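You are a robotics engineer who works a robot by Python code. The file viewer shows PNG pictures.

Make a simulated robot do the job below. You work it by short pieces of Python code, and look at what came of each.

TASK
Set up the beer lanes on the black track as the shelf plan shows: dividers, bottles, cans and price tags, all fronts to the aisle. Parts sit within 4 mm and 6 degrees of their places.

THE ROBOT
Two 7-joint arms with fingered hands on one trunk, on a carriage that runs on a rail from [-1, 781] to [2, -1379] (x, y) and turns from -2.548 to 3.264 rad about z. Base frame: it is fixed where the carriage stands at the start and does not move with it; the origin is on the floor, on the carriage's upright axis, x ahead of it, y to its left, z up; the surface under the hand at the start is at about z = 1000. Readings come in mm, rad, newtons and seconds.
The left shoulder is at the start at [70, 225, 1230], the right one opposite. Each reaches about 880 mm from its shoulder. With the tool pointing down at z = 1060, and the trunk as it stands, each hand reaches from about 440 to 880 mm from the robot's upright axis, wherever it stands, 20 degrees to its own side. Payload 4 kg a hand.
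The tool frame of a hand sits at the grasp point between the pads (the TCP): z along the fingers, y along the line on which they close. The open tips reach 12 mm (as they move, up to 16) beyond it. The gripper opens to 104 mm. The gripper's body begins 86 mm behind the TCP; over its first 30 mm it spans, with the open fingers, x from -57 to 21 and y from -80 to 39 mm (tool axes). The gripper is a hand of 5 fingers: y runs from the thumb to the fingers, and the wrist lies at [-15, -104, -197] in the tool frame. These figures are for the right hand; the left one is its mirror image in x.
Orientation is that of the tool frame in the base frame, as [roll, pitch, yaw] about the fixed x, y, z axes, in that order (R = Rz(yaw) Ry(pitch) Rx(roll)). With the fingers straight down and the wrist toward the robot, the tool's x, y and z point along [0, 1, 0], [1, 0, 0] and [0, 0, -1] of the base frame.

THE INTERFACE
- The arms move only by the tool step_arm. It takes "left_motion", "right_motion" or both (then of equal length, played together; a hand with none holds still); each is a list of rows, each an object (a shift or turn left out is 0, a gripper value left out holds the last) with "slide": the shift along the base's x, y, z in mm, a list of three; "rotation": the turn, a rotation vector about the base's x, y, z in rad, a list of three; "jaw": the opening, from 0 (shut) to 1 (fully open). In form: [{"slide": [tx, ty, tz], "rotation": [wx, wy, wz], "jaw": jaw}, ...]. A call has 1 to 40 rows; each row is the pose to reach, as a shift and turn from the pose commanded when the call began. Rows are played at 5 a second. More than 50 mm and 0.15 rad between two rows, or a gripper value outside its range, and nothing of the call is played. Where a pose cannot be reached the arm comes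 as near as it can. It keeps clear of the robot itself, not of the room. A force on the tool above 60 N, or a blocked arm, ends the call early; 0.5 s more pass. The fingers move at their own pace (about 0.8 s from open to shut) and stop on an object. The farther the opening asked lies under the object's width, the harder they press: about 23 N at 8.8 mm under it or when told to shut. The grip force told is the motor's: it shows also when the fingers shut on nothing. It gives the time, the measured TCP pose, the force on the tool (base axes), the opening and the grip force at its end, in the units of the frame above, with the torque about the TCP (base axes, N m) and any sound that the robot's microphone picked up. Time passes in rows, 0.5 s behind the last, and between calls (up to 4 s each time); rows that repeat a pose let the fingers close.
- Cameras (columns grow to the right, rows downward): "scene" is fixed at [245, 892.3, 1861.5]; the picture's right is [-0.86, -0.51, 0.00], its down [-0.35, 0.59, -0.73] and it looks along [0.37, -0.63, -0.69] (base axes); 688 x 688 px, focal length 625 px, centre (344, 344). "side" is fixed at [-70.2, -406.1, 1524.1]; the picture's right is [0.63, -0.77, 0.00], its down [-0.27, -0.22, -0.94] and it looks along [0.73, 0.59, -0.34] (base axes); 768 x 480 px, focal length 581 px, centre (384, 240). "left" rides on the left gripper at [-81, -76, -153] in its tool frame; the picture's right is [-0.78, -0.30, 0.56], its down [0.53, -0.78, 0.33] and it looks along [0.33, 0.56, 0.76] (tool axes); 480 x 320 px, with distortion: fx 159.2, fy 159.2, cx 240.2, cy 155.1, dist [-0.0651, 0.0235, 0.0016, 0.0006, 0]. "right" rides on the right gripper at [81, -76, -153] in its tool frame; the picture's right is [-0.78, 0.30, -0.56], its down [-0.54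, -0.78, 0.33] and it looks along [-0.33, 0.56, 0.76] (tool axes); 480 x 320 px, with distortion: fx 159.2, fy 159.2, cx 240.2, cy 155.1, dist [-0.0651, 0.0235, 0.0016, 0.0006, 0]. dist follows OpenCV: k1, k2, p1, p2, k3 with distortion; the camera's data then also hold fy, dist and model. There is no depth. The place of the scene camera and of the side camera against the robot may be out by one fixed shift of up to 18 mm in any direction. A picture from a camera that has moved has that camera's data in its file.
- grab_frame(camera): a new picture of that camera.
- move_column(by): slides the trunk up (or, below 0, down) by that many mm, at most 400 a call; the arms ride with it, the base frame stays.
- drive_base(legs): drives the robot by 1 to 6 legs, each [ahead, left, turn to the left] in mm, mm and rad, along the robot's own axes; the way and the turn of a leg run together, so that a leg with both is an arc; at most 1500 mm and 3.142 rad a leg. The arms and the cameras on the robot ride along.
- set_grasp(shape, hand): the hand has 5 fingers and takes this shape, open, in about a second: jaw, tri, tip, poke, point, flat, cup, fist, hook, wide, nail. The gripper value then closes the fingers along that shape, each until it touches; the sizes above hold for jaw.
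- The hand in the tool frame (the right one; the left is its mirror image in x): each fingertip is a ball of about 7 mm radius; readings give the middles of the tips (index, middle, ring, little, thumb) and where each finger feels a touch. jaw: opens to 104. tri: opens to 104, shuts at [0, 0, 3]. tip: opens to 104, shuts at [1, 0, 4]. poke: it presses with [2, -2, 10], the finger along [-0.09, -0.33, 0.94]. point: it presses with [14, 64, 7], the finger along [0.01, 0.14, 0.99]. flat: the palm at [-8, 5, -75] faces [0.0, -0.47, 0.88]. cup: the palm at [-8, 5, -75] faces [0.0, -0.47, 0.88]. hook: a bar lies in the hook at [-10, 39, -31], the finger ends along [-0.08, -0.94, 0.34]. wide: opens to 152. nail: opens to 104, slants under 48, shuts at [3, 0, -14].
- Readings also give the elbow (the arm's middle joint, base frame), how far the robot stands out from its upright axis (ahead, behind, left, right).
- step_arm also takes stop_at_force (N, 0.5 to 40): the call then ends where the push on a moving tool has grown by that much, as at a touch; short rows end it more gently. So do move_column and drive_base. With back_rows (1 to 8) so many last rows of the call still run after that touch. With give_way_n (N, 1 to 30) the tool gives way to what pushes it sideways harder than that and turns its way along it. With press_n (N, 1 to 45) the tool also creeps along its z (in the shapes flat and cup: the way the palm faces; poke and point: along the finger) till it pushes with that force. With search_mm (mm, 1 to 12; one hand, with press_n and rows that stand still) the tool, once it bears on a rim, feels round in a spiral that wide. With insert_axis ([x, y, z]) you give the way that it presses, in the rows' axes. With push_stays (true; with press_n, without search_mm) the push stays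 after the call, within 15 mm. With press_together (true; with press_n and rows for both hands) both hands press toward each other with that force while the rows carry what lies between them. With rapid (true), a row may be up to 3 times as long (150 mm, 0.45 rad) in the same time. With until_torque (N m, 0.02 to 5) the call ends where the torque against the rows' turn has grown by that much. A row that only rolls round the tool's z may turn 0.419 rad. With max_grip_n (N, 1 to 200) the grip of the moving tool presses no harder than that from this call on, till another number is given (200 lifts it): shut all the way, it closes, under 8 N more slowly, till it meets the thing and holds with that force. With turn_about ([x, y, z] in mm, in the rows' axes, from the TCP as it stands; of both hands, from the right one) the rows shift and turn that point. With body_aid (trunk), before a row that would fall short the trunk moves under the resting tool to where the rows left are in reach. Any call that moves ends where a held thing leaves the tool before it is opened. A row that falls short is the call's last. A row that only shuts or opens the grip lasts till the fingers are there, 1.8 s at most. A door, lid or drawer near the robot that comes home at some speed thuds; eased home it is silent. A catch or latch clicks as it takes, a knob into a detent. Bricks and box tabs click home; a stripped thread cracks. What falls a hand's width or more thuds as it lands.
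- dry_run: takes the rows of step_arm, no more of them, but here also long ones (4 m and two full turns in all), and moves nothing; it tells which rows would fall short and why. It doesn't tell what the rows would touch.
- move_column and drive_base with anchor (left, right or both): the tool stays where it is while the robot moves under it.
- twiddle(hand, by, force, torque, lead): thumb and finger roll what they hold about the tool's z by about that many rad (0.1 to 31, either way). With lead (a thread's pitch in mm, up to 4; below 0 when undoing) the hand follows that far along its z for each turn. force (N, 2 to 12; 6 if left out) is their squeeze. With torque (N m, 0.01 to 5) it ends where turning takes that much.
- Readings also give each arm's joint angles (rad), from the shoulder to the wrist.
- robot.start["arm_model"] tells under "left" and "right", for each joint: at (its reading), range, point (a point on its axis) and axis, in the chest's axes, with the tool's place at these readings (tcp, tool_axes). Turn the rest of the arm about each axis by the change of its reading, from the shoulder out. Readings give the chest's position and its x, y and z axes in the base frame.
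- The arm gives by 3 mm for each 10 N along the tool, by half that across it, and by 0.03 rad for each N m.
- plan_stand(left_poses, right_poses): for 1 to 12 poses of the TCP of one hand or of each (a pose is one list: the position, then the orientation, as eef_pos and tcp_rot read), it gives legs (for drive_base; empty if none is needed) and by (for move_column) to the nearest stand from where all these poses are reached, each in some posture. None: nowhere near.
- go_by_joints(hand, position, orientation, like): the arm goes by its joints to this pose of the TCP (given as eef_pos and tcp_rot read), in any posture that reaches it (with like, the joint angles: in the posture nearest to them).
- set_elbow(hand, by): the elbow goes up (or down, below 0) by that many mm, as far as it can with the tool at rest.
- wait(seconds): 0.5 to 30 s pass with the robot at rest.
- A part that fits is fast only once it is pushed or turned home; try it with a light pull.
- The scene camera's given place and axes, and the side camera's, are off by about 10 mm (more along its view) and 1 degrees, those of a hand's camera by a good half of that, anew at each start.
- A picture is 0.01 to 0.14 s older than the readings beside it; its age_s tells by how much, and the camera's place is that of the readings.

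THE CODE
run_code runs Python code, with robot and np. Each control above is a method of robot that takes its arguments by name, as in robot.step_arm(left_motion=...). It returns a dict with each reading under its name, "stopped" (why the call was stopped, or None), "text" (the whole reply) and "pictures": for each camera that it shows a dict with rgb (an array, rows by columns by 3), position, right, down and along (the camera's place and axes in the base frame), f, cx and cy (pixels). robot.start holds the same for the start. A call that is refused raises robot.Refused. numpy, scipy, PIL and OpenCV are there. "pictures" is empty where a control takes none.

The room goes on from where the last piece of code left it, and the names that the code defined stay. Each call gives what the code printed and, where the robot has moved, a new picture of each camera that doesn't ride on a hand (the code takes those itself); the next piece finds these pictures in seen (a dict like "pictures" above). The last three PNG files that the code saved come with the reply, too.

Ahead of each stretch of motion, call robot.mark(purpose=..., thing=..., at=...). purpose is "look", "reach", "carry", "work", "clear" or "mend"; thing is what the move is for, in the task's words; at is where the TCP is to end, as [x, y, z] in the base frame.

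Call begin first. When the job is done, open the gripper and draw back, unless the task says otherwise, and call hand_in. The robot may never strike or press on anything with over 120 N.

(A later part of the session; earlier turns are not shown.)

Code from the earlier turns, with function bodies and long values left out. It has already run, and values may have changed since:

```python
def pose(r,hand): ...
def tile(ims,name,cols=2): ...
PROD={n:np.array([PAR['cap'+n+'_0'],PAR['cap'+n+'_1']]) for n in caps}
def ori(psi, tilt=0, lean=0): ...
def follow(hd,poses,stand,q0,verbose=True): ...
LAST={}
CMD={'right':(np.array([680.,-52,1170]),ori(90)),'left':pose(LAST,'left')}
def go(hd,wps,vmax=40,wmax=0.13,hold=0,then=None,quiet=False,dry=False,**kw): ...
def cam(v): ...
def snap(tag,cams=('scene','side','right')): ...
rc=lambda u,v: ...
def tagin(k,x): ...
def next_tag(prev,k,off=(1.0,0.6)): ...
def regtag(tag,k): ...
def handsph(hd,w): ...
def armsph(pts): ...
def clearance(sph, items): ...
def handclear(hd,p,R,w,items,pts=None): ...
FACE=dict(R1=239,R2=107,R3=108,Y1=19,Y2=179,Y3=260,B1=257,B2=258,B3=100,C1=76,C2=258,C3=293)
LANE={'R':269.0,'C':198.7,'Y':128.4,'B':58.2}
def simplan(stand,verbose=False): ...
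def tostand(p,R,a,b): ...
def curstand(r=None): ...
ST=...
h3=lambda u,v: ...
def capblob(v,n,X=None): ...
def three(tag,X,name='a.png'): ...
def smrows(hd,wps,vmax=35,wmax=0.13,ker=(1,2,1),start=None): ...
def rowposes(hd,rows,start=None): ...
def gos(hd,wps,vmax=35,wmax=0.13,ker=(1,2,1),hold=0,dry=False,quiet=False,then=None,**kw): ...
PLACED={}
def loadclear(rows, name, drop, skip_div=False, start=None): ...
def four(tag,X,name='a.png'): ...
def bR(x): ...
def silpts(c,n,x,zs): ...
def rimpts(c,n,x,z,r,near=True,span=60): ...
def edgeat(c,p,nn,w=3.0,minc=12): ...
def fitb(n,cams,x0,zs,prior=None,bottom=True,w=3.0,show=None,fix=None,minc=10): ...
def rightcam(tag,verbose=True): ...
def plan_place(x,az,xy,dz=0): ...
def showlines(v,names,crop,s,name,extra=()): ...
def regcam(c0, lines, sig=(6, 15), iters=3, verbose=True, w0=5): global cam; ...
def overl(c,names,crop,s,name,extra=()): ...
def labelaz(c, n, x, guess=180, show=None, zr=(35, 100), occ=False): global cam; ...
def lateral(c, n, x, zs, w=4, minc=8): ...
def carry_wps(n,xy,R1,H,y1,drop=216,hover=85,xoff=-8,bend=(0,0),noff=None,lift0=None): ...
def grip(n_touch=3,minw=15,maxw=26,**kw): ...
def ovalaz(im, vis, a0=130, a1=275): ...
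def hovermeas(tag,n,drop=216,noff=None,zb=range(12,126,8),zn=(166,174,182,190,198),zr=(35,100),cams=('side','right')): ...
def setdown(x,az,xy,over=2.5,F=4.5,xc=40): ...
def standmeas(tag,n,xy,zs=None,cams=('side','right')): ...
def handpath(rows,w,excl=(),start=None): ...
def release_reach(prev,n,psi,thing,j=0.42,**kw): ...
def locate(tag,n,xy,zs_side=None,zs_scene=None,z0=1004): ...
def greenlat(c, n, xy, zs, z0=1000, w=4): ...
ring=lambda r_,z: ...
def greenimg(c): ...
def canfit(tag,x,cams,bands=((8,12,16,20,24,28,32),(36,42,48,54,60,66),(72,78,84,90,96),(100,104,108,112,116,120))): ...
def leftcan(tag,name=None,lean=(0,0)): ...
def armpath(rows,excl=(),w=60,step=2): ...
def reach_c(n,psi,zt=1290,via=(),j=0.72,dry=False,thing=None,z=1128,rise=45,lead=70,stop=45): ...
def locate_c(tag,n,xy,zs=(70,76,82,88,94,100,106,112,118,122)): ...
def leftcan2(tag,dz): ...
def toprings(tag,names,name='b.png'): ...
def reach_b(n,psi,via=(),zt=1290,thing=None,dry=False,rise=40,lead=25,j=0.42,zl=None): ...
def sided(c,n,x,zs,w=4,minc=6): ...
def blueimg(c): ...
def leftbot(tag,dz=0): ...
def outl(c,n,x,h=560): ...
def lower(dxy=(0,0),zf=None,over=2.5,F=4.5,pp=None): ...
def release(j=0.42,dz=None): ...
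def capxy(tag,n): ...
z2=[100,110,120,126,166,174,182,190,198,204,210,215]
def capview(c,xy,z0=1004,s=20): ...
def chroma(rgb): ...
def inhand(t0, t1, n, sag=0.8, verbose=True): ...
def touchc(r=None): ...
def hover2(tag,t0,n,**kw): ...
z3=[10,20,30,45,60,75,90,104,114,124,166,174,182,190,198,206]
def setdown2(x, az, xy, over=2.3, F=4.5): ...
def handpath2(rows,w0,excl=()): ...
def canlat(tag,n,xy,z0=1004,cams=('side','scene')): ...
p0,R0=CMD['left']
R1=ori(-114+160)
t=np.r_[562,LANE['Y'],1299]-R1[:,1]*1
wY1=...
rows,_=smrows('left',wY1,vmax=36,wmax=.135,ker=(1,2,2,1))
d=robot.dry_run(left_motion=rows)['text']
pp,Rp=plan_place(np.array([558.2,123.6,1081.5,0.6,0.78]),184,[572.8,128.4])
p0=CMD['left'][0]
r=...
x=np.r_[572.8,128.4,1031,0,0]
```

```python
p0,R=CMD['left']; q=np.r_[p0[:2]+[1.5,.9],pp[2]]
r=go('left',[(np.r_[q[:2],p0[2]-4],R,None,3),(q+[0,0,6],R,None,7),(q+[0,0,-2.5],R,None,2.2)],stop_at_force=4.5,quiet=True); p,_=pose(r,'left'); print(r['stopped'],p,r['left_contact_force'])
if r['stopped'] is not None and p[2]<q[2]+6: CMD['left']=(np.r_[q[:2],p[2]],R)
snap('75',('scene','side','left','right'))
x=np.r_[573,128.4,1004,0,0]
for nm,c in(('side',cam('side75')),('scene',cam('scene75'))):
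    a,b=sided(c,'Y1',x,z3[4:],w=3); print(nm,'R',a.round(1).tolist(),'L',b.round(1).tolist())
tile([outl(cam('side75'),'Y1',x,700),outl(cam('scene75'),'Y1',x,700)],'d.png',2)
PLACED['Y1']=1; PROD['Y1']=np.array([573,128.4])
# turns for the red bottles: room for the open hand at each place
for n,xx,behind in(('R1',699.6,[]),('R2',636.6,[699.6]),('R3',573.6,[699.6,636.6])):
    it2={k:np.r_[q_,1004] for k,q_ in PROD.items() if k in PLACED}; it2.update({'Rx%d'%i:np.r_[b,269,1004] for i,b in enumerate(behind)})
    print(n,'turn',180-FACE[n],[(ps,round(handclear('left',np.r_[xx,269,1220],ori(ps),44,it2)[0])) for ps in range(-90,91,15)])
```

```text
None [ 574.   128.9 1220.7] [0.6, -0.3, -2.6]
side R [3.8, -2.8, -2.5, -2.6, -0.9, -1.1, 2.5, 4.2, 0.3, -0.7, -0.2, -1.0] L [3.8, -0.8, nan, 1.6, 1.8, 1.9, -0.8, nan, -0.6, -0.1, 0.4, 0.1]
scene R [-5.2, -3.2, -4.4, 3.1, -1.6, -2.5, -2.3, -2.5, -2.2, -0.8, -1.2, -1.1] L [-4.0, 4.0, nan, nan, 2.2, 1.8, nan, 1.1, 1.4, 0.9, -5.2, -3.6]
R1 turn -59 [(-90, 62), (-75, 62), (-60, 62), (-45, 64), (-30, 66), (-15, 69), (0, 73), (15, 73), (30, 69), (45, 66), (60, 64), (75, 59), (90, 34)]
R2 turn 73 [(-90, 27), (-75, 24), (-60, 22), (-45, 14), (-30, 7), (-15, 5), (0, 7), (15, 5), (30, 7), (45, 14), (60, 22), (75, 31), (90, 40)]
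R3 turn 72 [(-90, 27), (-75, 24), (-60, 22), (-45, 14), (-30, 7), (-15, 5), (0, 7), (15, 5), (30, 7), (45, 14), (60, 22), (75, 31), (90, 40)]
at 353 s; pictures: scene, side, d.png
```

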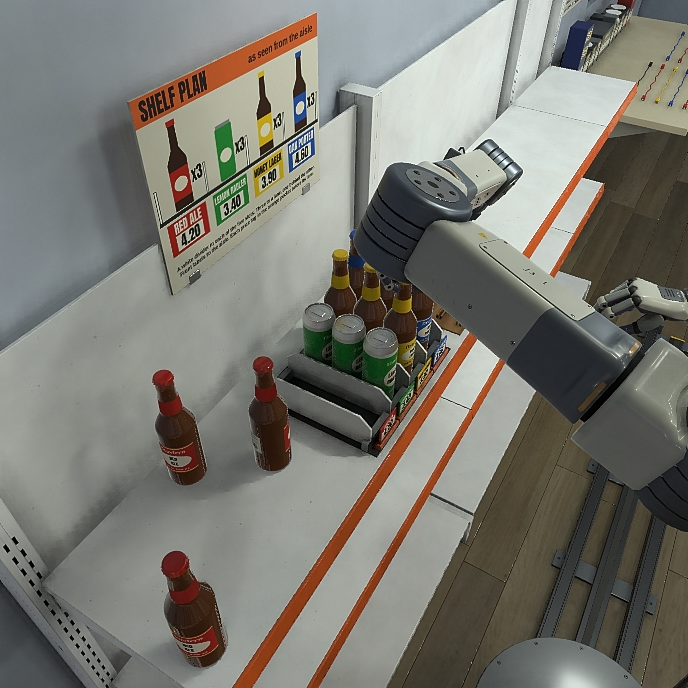

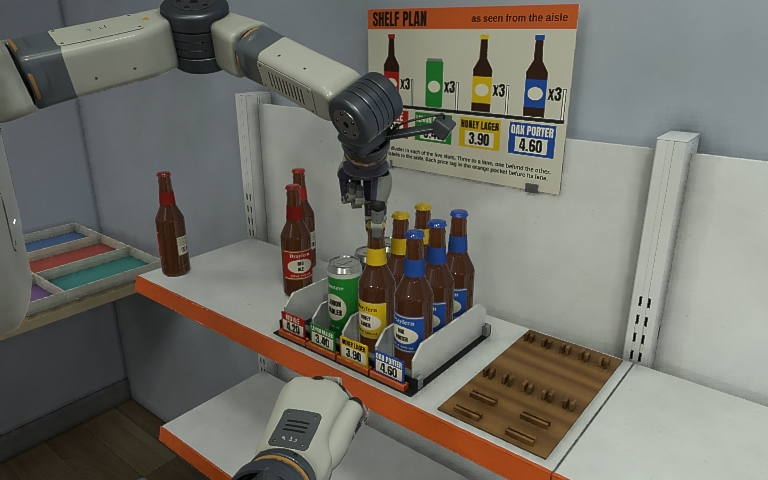

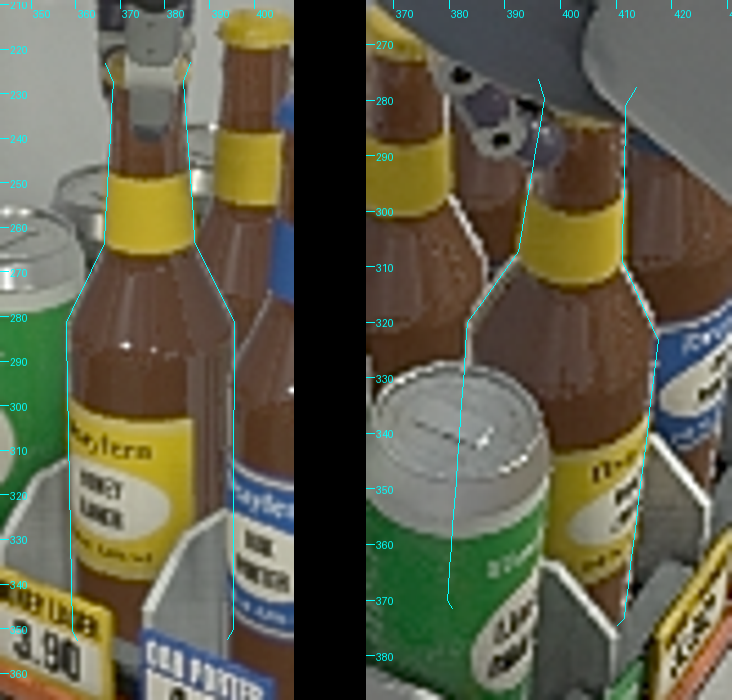

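```python
rows=reach_b('R1',30,dry=True,zt=1275); print(handpath2(rows,42,('Y1','R1')),armpath(rows))
r=release_reach('third Honey Lager bottle','R1',30,'first Red Ale bottle',j=0.40,zt=1275)
snap('76',('scene','side','left','right'))
print(capblob('left76','R1')[0])
tile([leftbot('76'),leftbot('62')],'c.png')
x=np.r_[PROD['Y1'],1004,0,0]
for nm,c in(('side',cam('side76')),('scene',cam('scene76'))):
    a,b=sided(blueimg(c),'Y1',x,z2[4:],w=3); print(nm,'R',a.round(1).tolist(),'L',b.round(1).tolist())
p0,R0=CMD['left']; R1=ori(30+180-FACE['R1']-1.5)
t=np.r_[699.6,LANE['R']+1,1300]-R1[:,1]*1
wps=[(p0+[0,0,10],R0,None,12),(p0+[0,0,68],ori(24)),(p0+[8,-25,100],ori(10)),(np.r_[t[0]-8,t[1]+28,1314],ori(-24)),(t,R1,None,16)]
rows=gos('left',wps,vmax=32,ker=(1,2,2,1),dry=True); print(loadclear(rows,'R1',216),handpath(rows,20,('R1',)))
```

```text
16 every row is in reach
left fingertips at the last pose, as now bent (base frame): [[671.0, 404.0, 1212.0], [662.0, 419.0, 1211.0], [638.0, 424.0, 1281.0], [631.0, 434.0, 1286.0], [639.0, 394.0, 1212.0]]
(11.0, 'Y3', 'row', 0, 'last', 79.9, 'R2') (158.8, 'B3', 0)
open 41.8 [0.0, 0.5, -0.4]
t=358.2 stopped=None
 left p=[ 655.6  403.8 1216.7] yaw/rx/ry=[30.1 -0.2 -0.2] F=[-0.4, 0.3, -0.3] T=[-0.01, 0.03, -0.01] w=43.3 g=0.1 q=[ 1.94  0.95 -2.11  1.86  1.06 -1.43  1.85]
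 left joints allow a turn about the tool's z of: [4.189, -1.745]
[232.7 188.7]
side R [0.3, 2.7, 1.8, 1.8, 1.4, 0.4, 2.2, 1.2] L [-0.3, 0.6, 1.1, 1.4, 2.0, 1.7, 1.4, 1.4]
scene R [-0.7, -0.9, -1.2, -0.9, -1.1, -1.1, -0.9, 0.4] L [2.1, 2.0, 1.6, 2.1, 1.5, 2.0, 1.1, 0.6]
15 every row is in reach
left fingertips at the last pose, as now bent (base frame): [[719.0, 248.0, 1296.0], [728.0, 263.0, 1295.0], [705.0, 296.0, 1354.0], [710.0, 306.0, 1361.0], [673.0, 285.0, 1296.0]]
[('C3', 13), ('d0', 16), ('d1', 16), ('C2', 36)] (85.2, 'R2', 'row', 0, 'last', 95.2, 'wall')
at 358 s; pictures: scene, side, c.png
```

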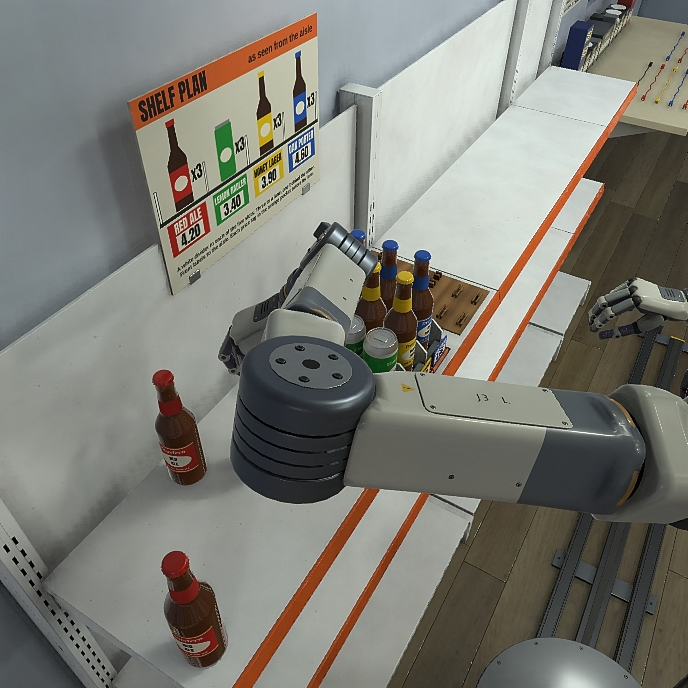

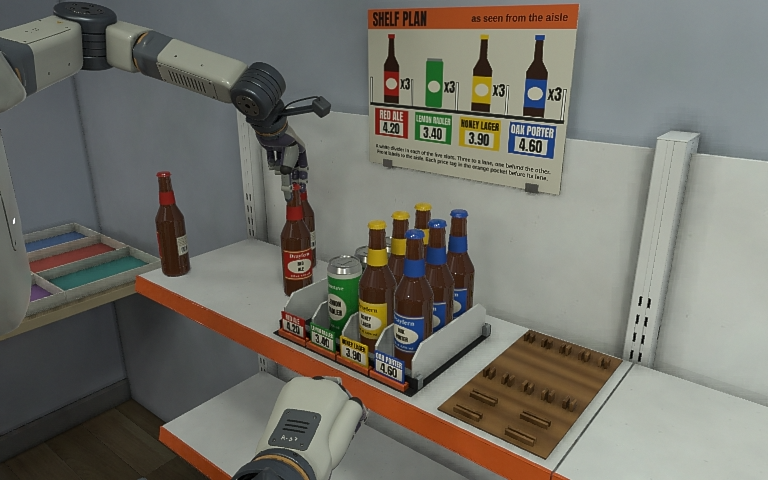

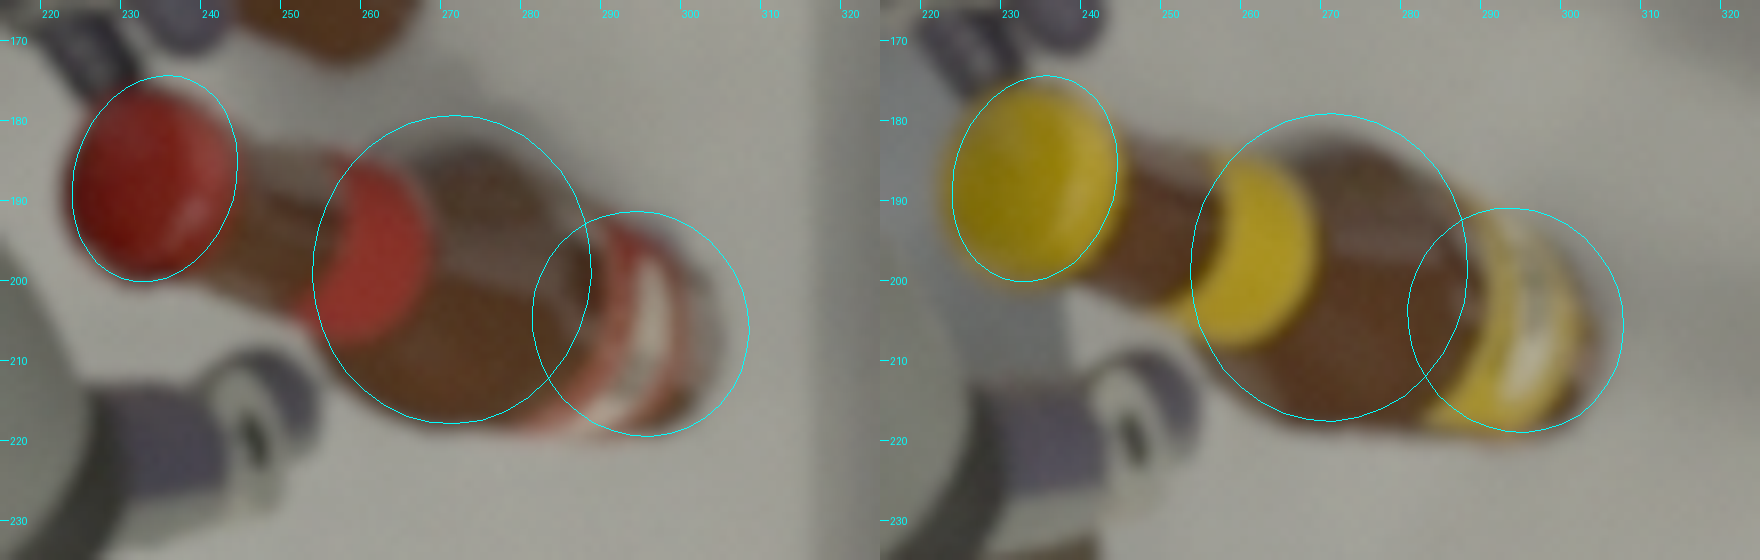

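```python
PROD['Y1']=np.array([573.3,126.8])
if grip(minw=11):
    robot.mark(purpose='carry',thing='first Red Ale bottle to the back of its lane',at=[699.6,LANE['R'],1220])
    r=gos('left',wps,vmax=32,ker=(1,2,2,1),hold=1)
    x,out=hover2('77','76','R1',cams=('side','right','scene'))
    tile([leftbot('76'),leftbot('77')],'b.png')
    for nm,c in(('side',cam('side77')),('right',rightcam('77'))):
        a,b=sided(c,'R1',x,z3,w=3); print(nm,'R',a.round(1).tolist(),'L',b.round(1).tolist())
```

```text
grip w=19.9 g=15.5 [[-5.3, 12.0, 4.0], [7.1, 13.7, 3.6], None, None, [1.0, -11.3, 3.2]] [0.6, -0.1, -0.1]
t=364.3 stopped=None
 left p=[ 699.6  270.6 1299.4] yaw/rx/ry=[-30.2  -0.5   0.1] F=[0.0, -0.4, -6.5] T=[-0.06, 0.02, 0.0] w=16.0 g=20.1 q=[ 1.95  0.82 -1.93  1.58  1.46 -0.95  0.66]
 left_touch: [[-5.4, 10.2, 4.1], [7.0, 11.2, 3.5], None, None, [0.1, -12.2, 2.9]]
 left joints allow a turn about the tool's z of: [1.745, -2.443]
side dir [0.66, -0.75] low/mid/top [np.float64(2.3), np.float64(-2.1), np.float64(-0.8)] width [np.float64(4.3), np.float64(-0.4), np.float64(-0.0)] [(4, 6), (6, 8), (5, 5)]
right dir [0.47, -0.88] low/mid/top [np.float64(3.6), np.float64(-1.8), np.float64(-1.4)] width [np.float64(6.3), np.float64(-1.0), np.float64(-0.1)] [(3, 7), (8, 8), (5, 5)]
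scene dir [-0.81, -0.59] low/mid/top [np.float64(nan), np.float64(nan), np.float64(nan)] width [np.float64(nan), np.float64(nan), np.float64(nan)] [(1, 0), (3, 0), (0, 1)]
oval (np.float64(130.0), np.float64(229.0))
in hand: upper [-0.2 -2. ] label [-1.8 -2.8] -> grip [ 0.3 -1.7] foot [-2.7 -3.3]
touch centre [ 1.7  0.1 12.4] read-cmd [ 0.9  0.1 -0.6] model foot [ 699.6  270.  1084. ]
foot-grip in the base frame: hand camera [-2.9 -1.8] hand tilt [-0.3 -2.1]
right 13 [-0.3, -0.6, 3.9, -4.5, 4.9, 5.5] rms 0.11
side R [nan, nan, nan, nan, nan, nan, -2.5, -2.5, -2.4, -2.2, -0.4, -0.6, -0.8, -0.9, -1.4, -0.9] L [3.7, -1.7, -2.0, -3.2, 4.3, -2.8, -2.3, -1.6, -1.5, -1.2, -1.7, -0.8, -0.8, -0.3, 0.4, -0.0]
right R [nan, nan, nan, 10.7, 0.1, -2.8, -2.8, -2.7, -2.7, -3.1, -1.6, -0.5, -0.8, -1.5, -2.3, -2.2] L [-2.6, -2.1, -2.9, nan, -4.9, 8.2, -2.5, -1.3, -0.7, -0.0, -1.2, -1.4, -1.3, -0.5, 0.3, -3.7]
at 364 s; pictures: scene, side, a.png, b.png
```

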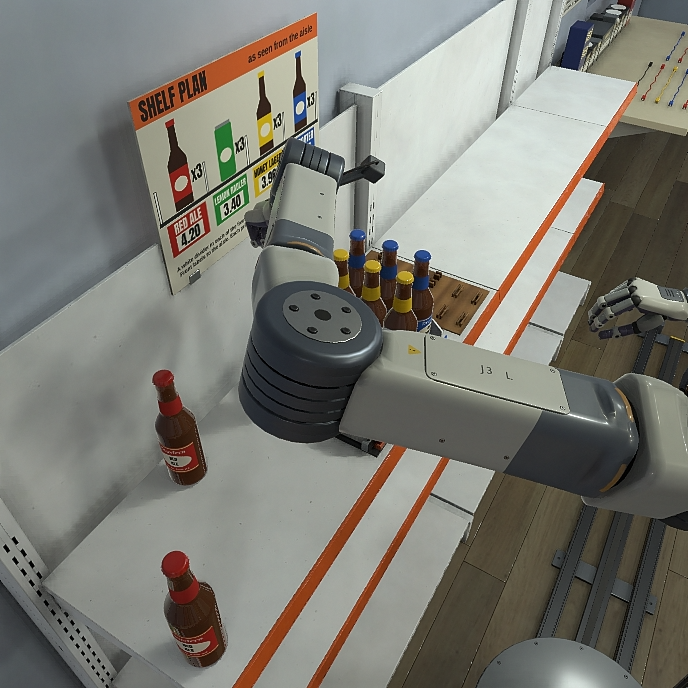

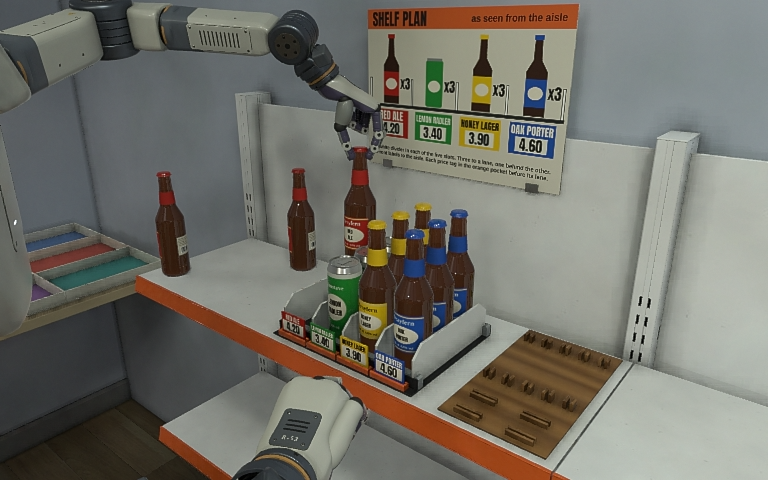

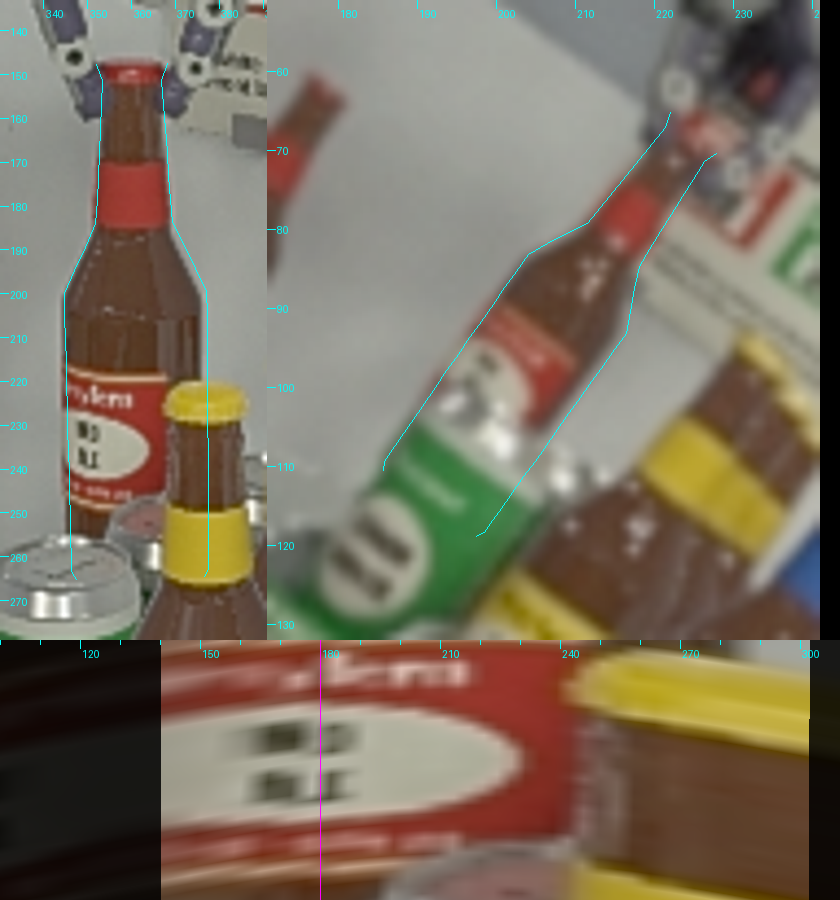

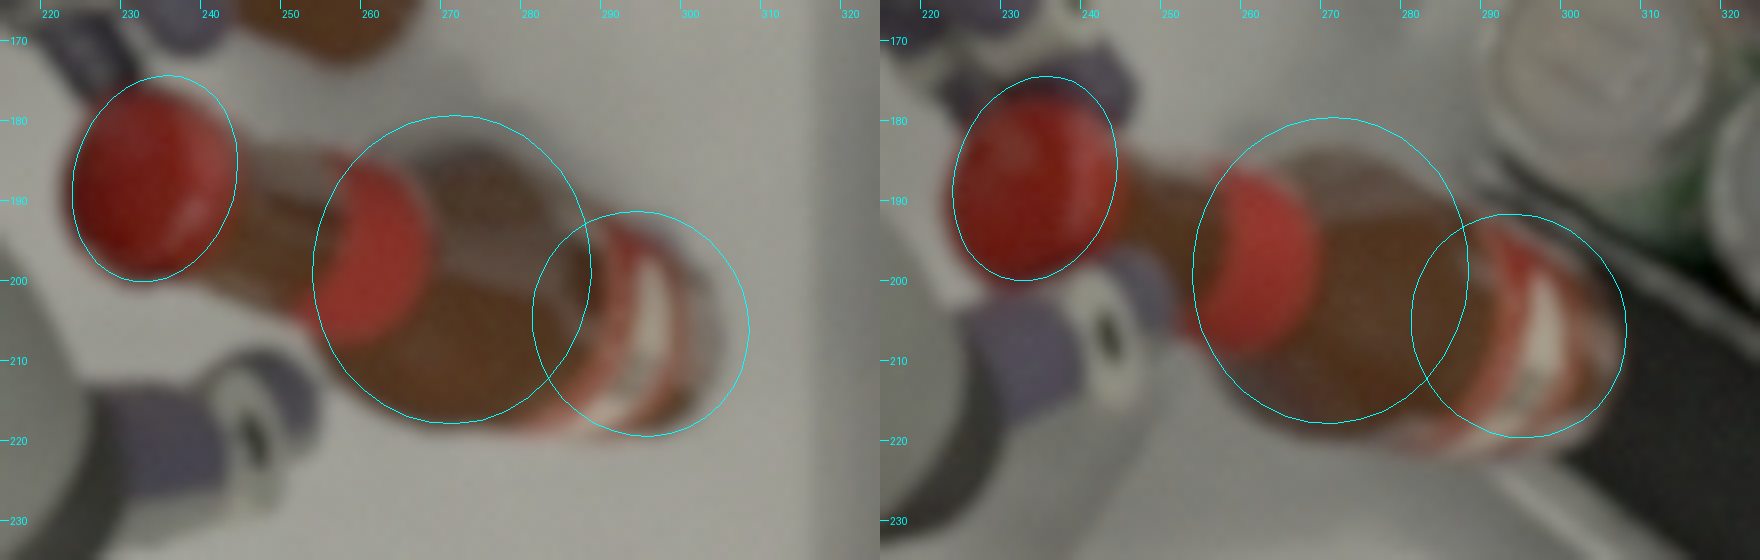

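```python
def plan_place2(foot,neck,az,xy,zfoot):
    # turn only about the tool's x (about the closing line the bottle swings freely), shift for the rest
    p,R=CMD['left']; d=np.r_[np.array(foot)-np.array(neck),0]; dy=d@R[:,1]; lean=-np.degrees(dy*R[:2,1]/216)
    return plan_place(np.r_[foot,zfoot,lean],az,xy)
pp,Rp=plan_place2([695.2,270.3],[699.3,270.7],184,[699.4,269.0],1083); p0=CMD['left'][0]; print(pp,p0)
r=go('left',[(np.r_[pp[0]-1,pp[1],p0[2]-7],Rp,None,5),(pp+[-1,0,27],Rp,None,11)],wmax=.03,hold=1,stop_at_force=4,quiet=True); print(r['stopped'],r['left_eef_pos'],r['left_contact_force'],r['left_width'])
snap('78',('scene','side','left','right')); inhand('76','78','R1')
x=np.r_[699.4,269,1031,0,0]
for nm,c in(('side',cam('side78')),('right',rightcam('78'))):
    a,b=sided(c,'R1',x,z3[4:],w=3); print(nm,'R',a.round(1).tolist(),'L',b.round(1).tolist())
tile([leftbot('77'),leftbot('78')],'b.png'); outl(cam('side78'),'R1',x,700).save('d.png')
```

```text
[ 700.2  270.9 1221. ] [ 698.7  270.5 1300. ]
None [698.3, 270.0, 1247.2] [-0.1, 0.7, -5.4] 16.2
in hand: upper [-0.7 -1.8] label [-2.5 -2.8] -> grip [-0.  -1.4] foot [-3.5 -3.3]
right 14 [-0.6, -0.4, 3.7, -5.1, 4.7, 5.1] rms 0.10
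side R [nan, nan, 5.9, 5.9, 5.9, -3.4, -1.0, -1.0, -0.5, -1.5, -1.6, nan] L [2.4, 4.7, 0.6, -0.5, -0.2, -0.5, -1.8, -2.0, -1.0, -1.0, -0.6, 0.9]
right R [nan, nan, nan, 9.9, 0.3, -2.1, -1.7, -1.8, -1.6, -2.2, -2.8, 9.9] L [-0.8, -0.6, -1.7, nan, -0.7, 0.6, -1.2, -1.0, -1.0, -0.7, -0.6, -7.0]
at 367 s; pictures: scene, side, b.png, d.png
```

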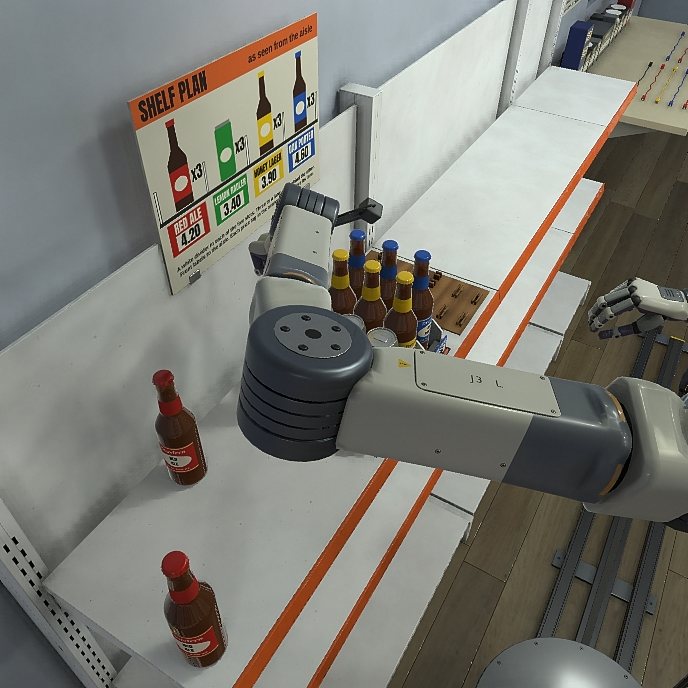

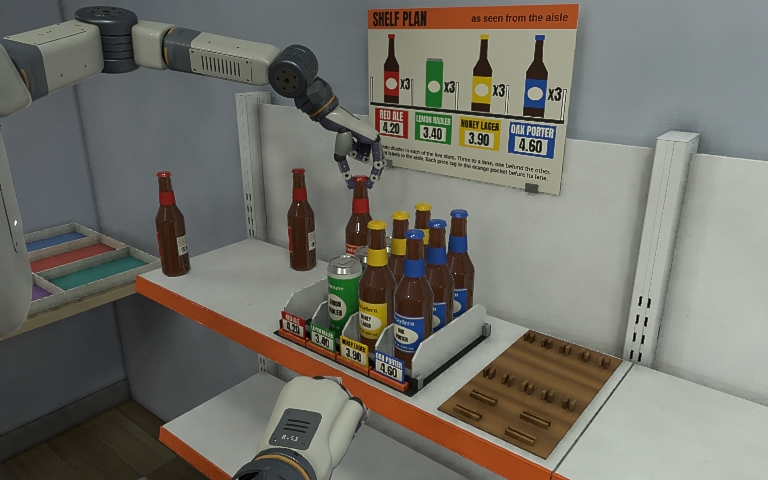

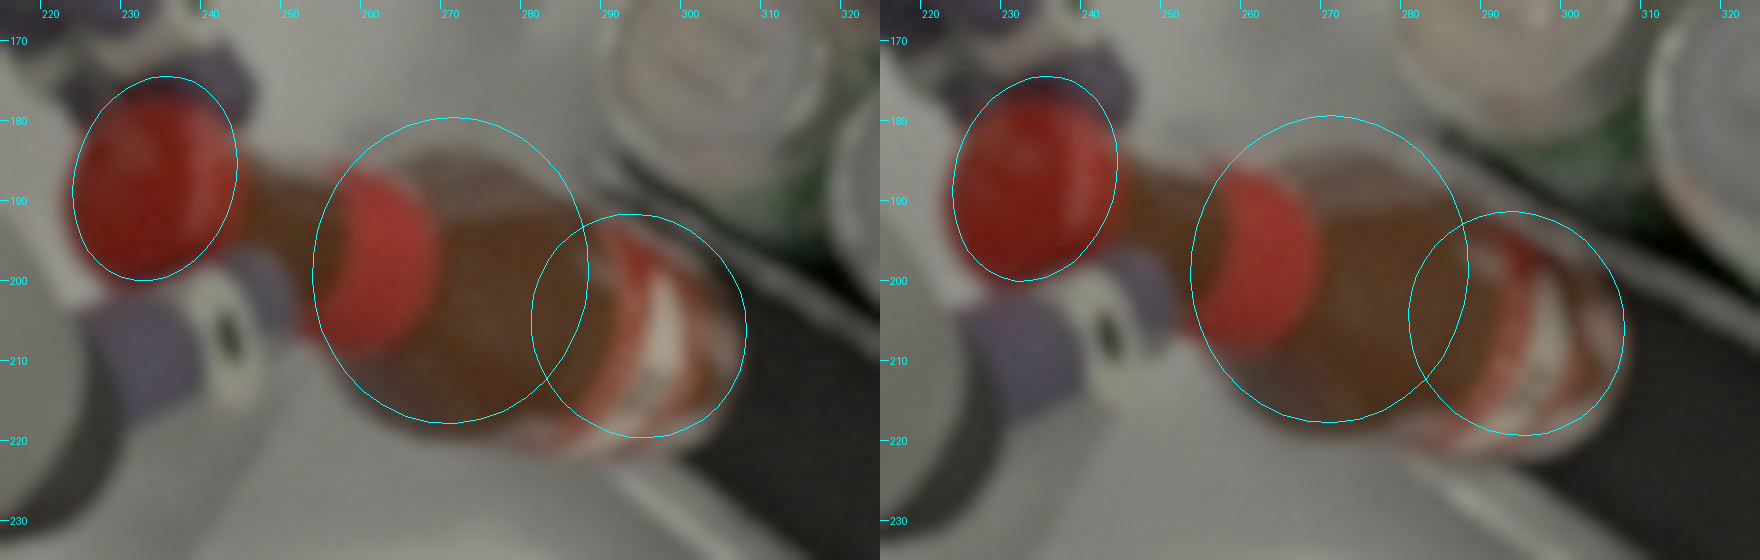

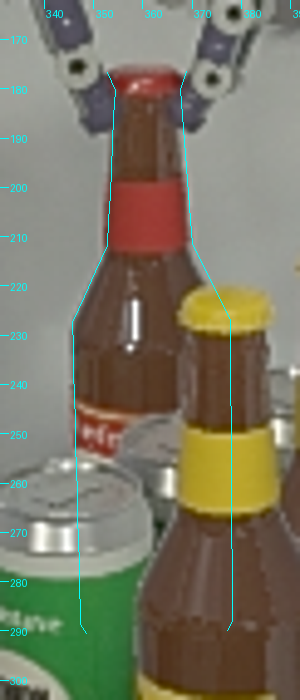

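```python
def final(dxy,pp):
    p0,R=CMD['left']; q=np.r_[p0[:2]+np.array(dxy),pp[2]]
    r=go('left',[(np.r_[q[:2],p0[2]-4],R,None,3.5),(q+[0,0,6],R,None,8),(q+[0,0,-2.6],R,None,2.2)],stop_at_force=4.5,quiet=True); p,_=pose(r,'left'); print((r['stopped'] or '')[:18],p,r['left_contact_force'])
    if r['stopped'] is not None and p[2]<q[2]+6: CMD['left']=(np.r_[q[:2],p[2]],R)
    return r
r=final((1.2,.2),pp)
snap('79',('scene','side','left','right')); inhand('76','79','R1')
x=np.r_[699.4,269,1004,0,0]
for nm,c in(('side',cam('side79')),):
    a,b=sided(c,'R1',x,z3[7:],w=3); print(nm,'R',a.round(1).tolist(),'L',b.round(1).tolist())
tile([leftbot('78'),leftbot('79')],'b.png')
PROD['R1']=np.array([699.4,269.]); PLACED['R1']=1
rows=reach_b('R2',-20,dry=True,zt=1275); print(handpath2(rows,44,('R1','R2')),armpath(rows))
o=follow('left',[(np.r_[PROD['R2'],1275],ori(-20)),(np.r_[PROD['R2'],1216],ori(-20)),([700,400,1316],ori(10)),([630,290,1316],ori(48)),([630,269,1300],ori(53)),([636,269,1220],ori(53)),([636,269,1280],ori(53)),(np.r_[PROD['R3'],1275],ori(-19)),(np.r_[PROD['R3'],1216],ori(-19)),([560,500,1316],ori(10)),([565,269,1300],ori(53)),([573,269,1220],ori(53))],ST,LAST['left_joint angles'])
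```

```text
[ 699.6  270.  1220.8] [0.4, -0.2, -0.9]
in hand: upper [-0.5 -1.6] label [-1.3 -2.7] -> grip [-0.2 -1.2] foot [-1.7 -3.4]
side R [nan, 6.0, 5.8, -2.2, 0.5, 0.2, -0.1, -1.0, nan] L [1.0, 1.2, 1.3, -0.5, -0.7, -0.8, 0.2, -0.0, 0.4]
15 every row is in reach
left fingertips at the last pose, as now bent (base frame): [[766.0, 486.0, 1213.0], [774.0, 501.0, 1211.0], [761.0, 525.0, 1280.0], [764.0, 536.0, 1285.0], [741.0, 504.0, 1212.0]]
(41.1, 'wall', 'row', 11, 'last', 41.1, 'wall') (137.4, 'wall', 8)
[ 758.3  499.3 1275. ] err 0 0.00 [ 1.66  1.19 -1.57  1.39  1.45 -1.02  0.23] elbow [ 383.  699. 1445.] wrist [ 665.  549. 1472.]
[ 758.3  499.3 1216. ] err 0 0.00 [ 1.5   1.2  -1.53  1.4   1.4  -0.91  0.26] elbow [ 382.  699. 1423.] wrist [ 665.  549. 1413.]
[ 700.  400. 1316.] err 0 0.00 [ 1.66  1.03 -1.45  1.71  1.05 -1.51  1.17] elbow [ 418.  657. 1452.] wrist [ 595.  397. 1513.]
[ 630.  290. 1316.] err 0 0.00 [ 1.86  0.62 -1.73  1.65  1.26 -1.93  2.11] elbow [ 465.  532. 1511.] wrist [ 549.  223. 1513.]
[ 630.  269. 1300.] err 0 0.00 [ 1.88  0.52 -1.83  1.58  1.34 -1.89  2.22] elbow [ 468.  502. 1522.] wrist [ 555.  195. 1497.]
[ 636.  269. 1220.] err 0 0.00 [ 1.8   0.5  -1.94  1.57  1.29 -1.75  2.3 ] elbow [ 476.  494. 1494.] wrist [ 561.  195. 1417.]
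[ 636.  269. 1280.] err 0 0.00 [ 1.92  0.5  -1.94  1.57  1.38 -1.8   2.24] elbow [ 467.  497. 1530.] wrist [ 561.  195. 1477.]
[ 560.1  696.4 1275. ] err 0 0.00 [ 1.75  1.95 -1.56  1.83  1.62 -1.11 -0.11] elbow [ 155.  797. 1414.] wrist [ 466.  745. 1472.]
[ 560.1  696.4 1216. ] err 0 0.00 [ 1.65  1.96 -1.68  1.84  1.61 -0.9  -0.13] elbow [ 150.  798. 1422.] wrist [ 466.  745. 1413.]
[ 560.  500. 1316.] err 0 0.00 [ 1.55  1.52 -1.26  2.24  1.14 -1.57  1.19] elbow [ 293.  763. 1438.] wrist [ 455.  497. 1513.]
[ 565.  269. 1300.] err 0 0.00 [ 1.94  0.55 -1.84  1.8   1.45 -1.93  2.42] elbow [ 463.  512. 1536.] wrist [ 490.  195. 1497.]
[ 573.  269. 1220.] err 0 0.00 [ 1.87  0.51 -2.    1.8   1.38 -1.76  2.5 ] elbow [ 470.  499. 1515.] wrist [ 498.  195. 1417.]
at 370 s; pictures: scene, side, b.png
```

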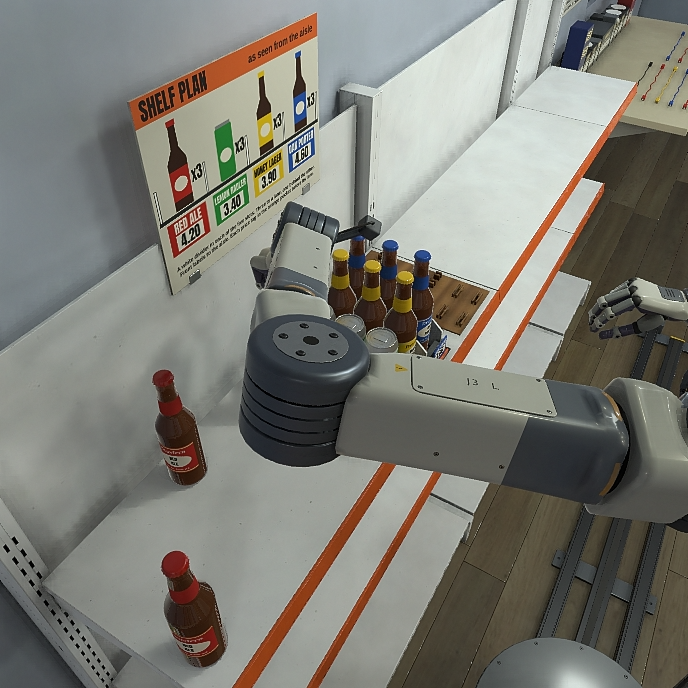

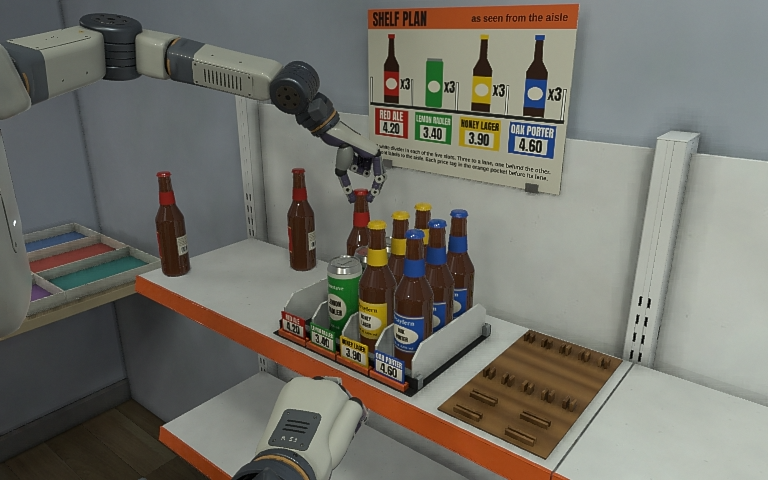

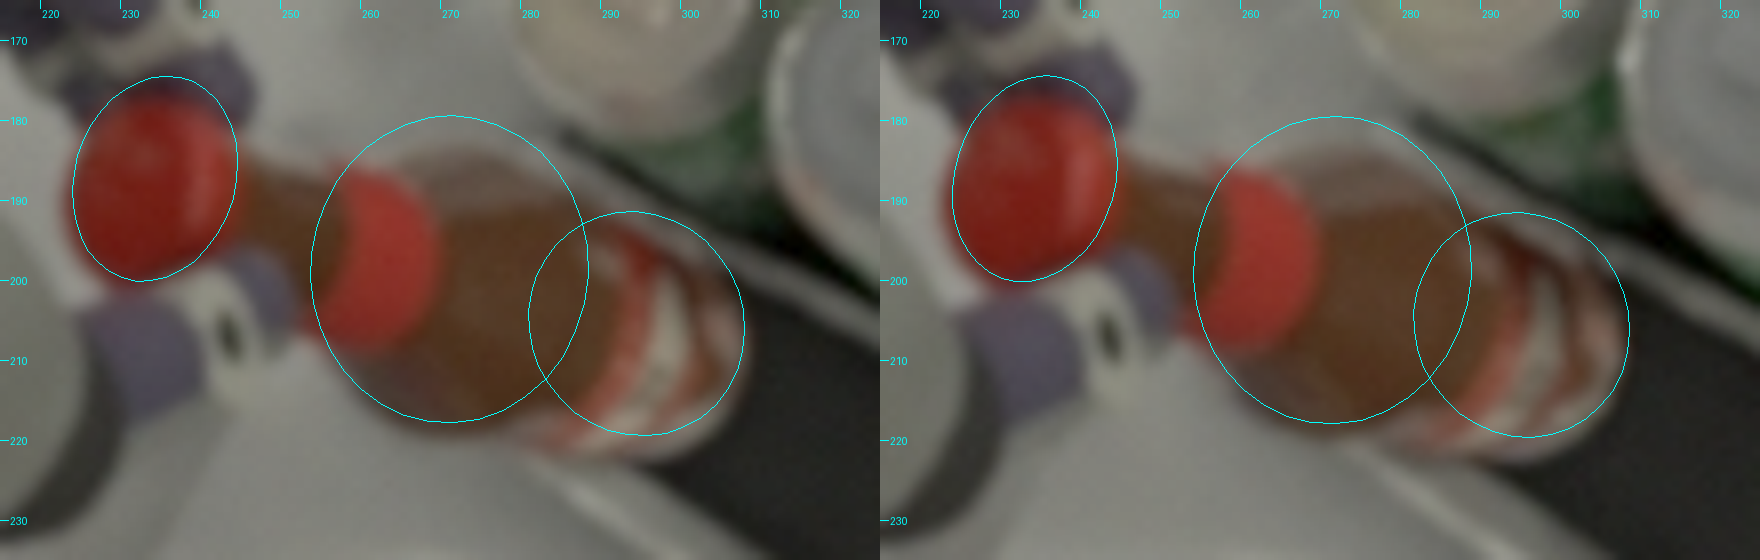

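```python
print(np.round(robot.start['arm_model']['left']['range'],2).tolist())
r=release_reach('first Red Ale bottle','R2',-23,'second Red Ale bottle',zt=1275)
snap('80',('scene','side','left','right'))
tile([leftbot('80'),leftbot('76')],'c.png')
x=np.r_[PROD['R1'],1004,0,0]
for nm,c in(('side',cam('side80')),('scene',cam('scene80'))):
    a,b=sided(c,'R1',x,z2,w=3); print(nm,'R',a.round(1).tolist(),'L',b.round(1).tolist())
p0,R0=CMD['left']; R1=ori(-23+180-FACE['R2']-2)
t=np.r_[636.6-9,LANE['R']+1,1300]-R1[:,1]*1
wps=[(p0+[0,0,10],R0,None,12),(p0+[0,0,62],ori(-20)),(p0+[-25,-30,100],ori(-10)),([640,370,1316],ori(26)),(np.r_[t[0]-2,t[1]+32,1312],ori(44)),(t,R1,None,16)]
rows=gos('left',wps,vmax=34,ker=(1,2,2,1),dry=True); print(loadclear(rows,'R2',216),handpath(rows,20,('R2',)))
```

```text
[[-1.15, 2.97], [-0.4, 2.57], [-2.57, 2.57], [0.03, 2.51], [-2.86, 2.86], [-2.01, 2.01], [-3.0, 3.0]]
open 43.9 [1.1, 0.4, 1.0]
t=375.7 stopped=None
 left p=[ 757.8  499.5 1216.2] yaw/rx/ry=[-23.3  -0.5   0.1] F=[0.4, -0.2, -0.7] T=[-0.01, 0.01, 0.0] w=43.9 g=0.1 q=[ 1.8   1.18 -1.94  1.38  1.59 -0.79  0.17]
 left joints allow a turn about the tool's z of: [1.222, -2.443]
side R [nan, 6.1, 5.9, 5.8, -1.9, 2.2, 1.4, 1.7, 0.7, 1.1, 1.5, 1.9] L [nan, 2.0, 1.7, 1.9, 1.3, 1.0, 0.9, 2.0, 1.8, 2.2, 1.3, 1.8]
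scene R [-1.4, -2.0, -0.6, -0.4, 1.0, 1.2, 1.4, -0.4, 0.3, 0.3, 0.4, 0.6] L [2.6, 1.7, 2.3, 1.7, 0.5, 0.4, 0.4, 0.6, 1.7, 1.6, 0.2, 0.4]
17 every row is in reach
left fingertips at the last pose, as now bent (base frame): [[653.0, 284.0, 1296.0], [639.0, 296.0, 1295.0], [603.0, 280.0, 1354.0], [593.0, 288.0, 1361.0], [607.0, 247.0, 1296.0]]
[('R1', 12), ('C2', 13), ('d0', 16), ('d1', 16)] (41.6, 'wall', 'row', 0, 'last', 69.9, 'R1')
at 376 s; pictures: scene, side, c.png
```

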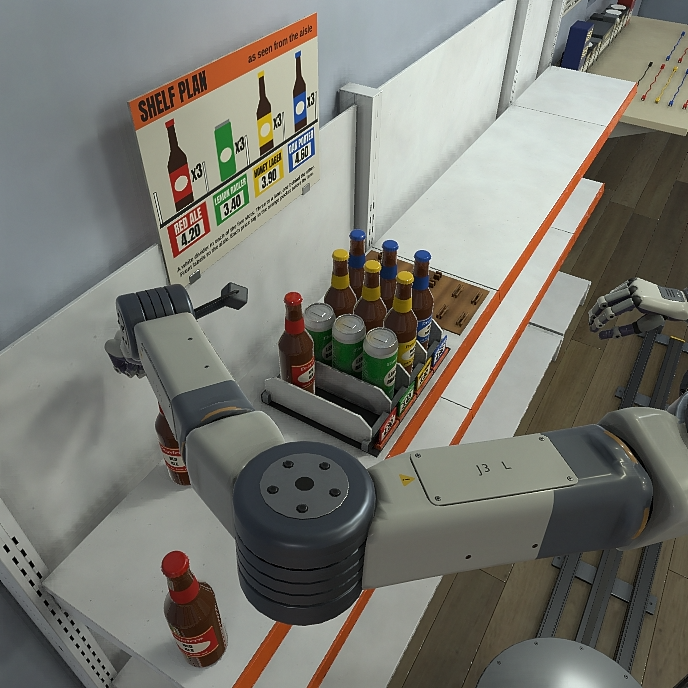

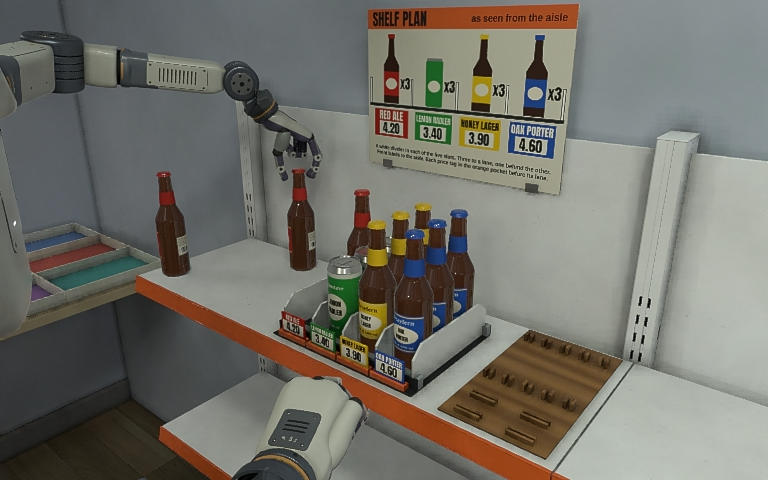

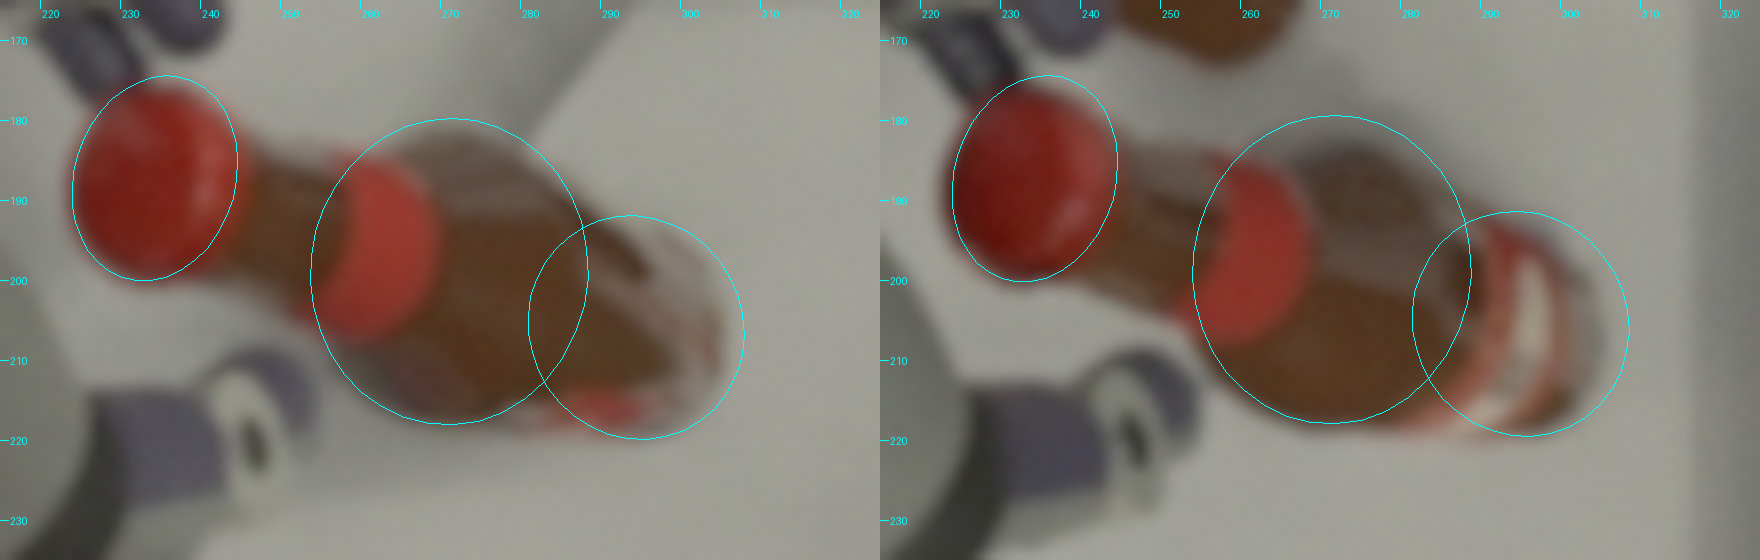

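```python
PROD['R1']=np.array([699.8,267.3])
if grip(minw=11):
    robot.mark(purpose='carry',thing='second Red Ale bottle to the middle of its lane',at=[636.6,LANE['R'],1220])
    r=gos('left',wps,vmax=34,ker=(1,2,2,1),hold=1)
    x,out=hover2('81','80','R2',cams=('side','right','scene'))
    tile([leftbot('80'),leftbot('81')],'b.png')
    for nm,c in(('side',cam('side81')),('scene',cam('scene81'))):
        a,b=sided(c,'R2',x,z3,w=3); print(nm,'R',a.round(1).tolist(),'L',b.round(1).tolist())
```

```text
grip w=19.3 g=13.9 [[-5.6, 11.8, 4.6], [5.8, 13.2, 4.3], None, None, [-0.4, -10.9, 3.8]] [0.6, -0.1, 0.2]
t=382.5 stopped=None
 left p=[ 628.8  269.6 1299.6] yaw/rx/ry=[47.7  0.  -0.4] F=[-0.5, 0.2, -6.1] T=[-0.01, 0.0, 0.01] w=16.3 g=19.3 q=[ 1.98  0.52 -1.94  1.63  1.38 -1.79  2.18]
 left_touch: [[-7.7, 11.9, 3.9], [5.9, 12.0, 5.4], None, None, [0.3, -11.1, 3.2]]
 left joints allow a turn about the tool's z of: [4.538, -1.396]
side dir [0.7, -0.72] low/mid/top [np.float64(1.7), np.float64(0.5), np.float64(0.4)] width [np.float64(0.5), np.float64(-0.7), np.float64(-0.1)] [(4, 7), (7, 8), (5, 5)]
right dir [0.51, -0.86] low/mid/top [np.float64(1.9), np.float64(1.6), np.float64(0.7)] width [np.float64(0.3), np.float64(0.4), np.float64(-0.1)] [(4, 7), (1, 8), (5, 5)]
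scene dir [-0.85, -0.53] low/mid/top [np.float64(-0.3), np.float64(-0.5), np.float64(nan)] width [np.float64(-2.1), np.float64(-1.4), np.float64(nan)] [(7, 6), (6, 8), (0, 3)]
oval (np.float64(130.0), np.float64(231.25))
in hand: upper [ 0.4 -1.8] label [-5.6 -8.6] -> grip [2.6 0.8] foot [ -9.  -12.5]
touch centre [-0.8  1.4 12.6] read-cmd [ 1.9  0.3 -0.4] model foot [ 627.6  270.  1084. ]
foot-grip in the base frame: hand camera [ -0.3 -17.7] hand tilt [1.6 0.2]
side R [nan, nan, -0.6, 4.9, -0.2, -1.8, 0.4, 0.1, -0.0, -0.3, 1.0, 0.3, 0.8, -0.0, 0.0, -0.2] L [1.0, 1.1, 1.5, 0.7, nan, 5.0, 0.5, 1.1, 1.4, 1.2, -0.2, -0.3, 0.6, 0.7, 0.5, 0.5]
scene R [-1.5, -2.4, 4.3, nan, -4.4, -1.8, -4.5, -2.0, nan, nan, nan, nan, -0.7, nan, nan, nan] L [2.7, 1.6, 1.6, 1.9, 2.1, 0.9, 1.1, 1.5, 1.9, 0.5, 3.5, -4.6, nan, nan, -3.1, nan]
at 382 s; pictures: scene, side, a.png, b.png
```

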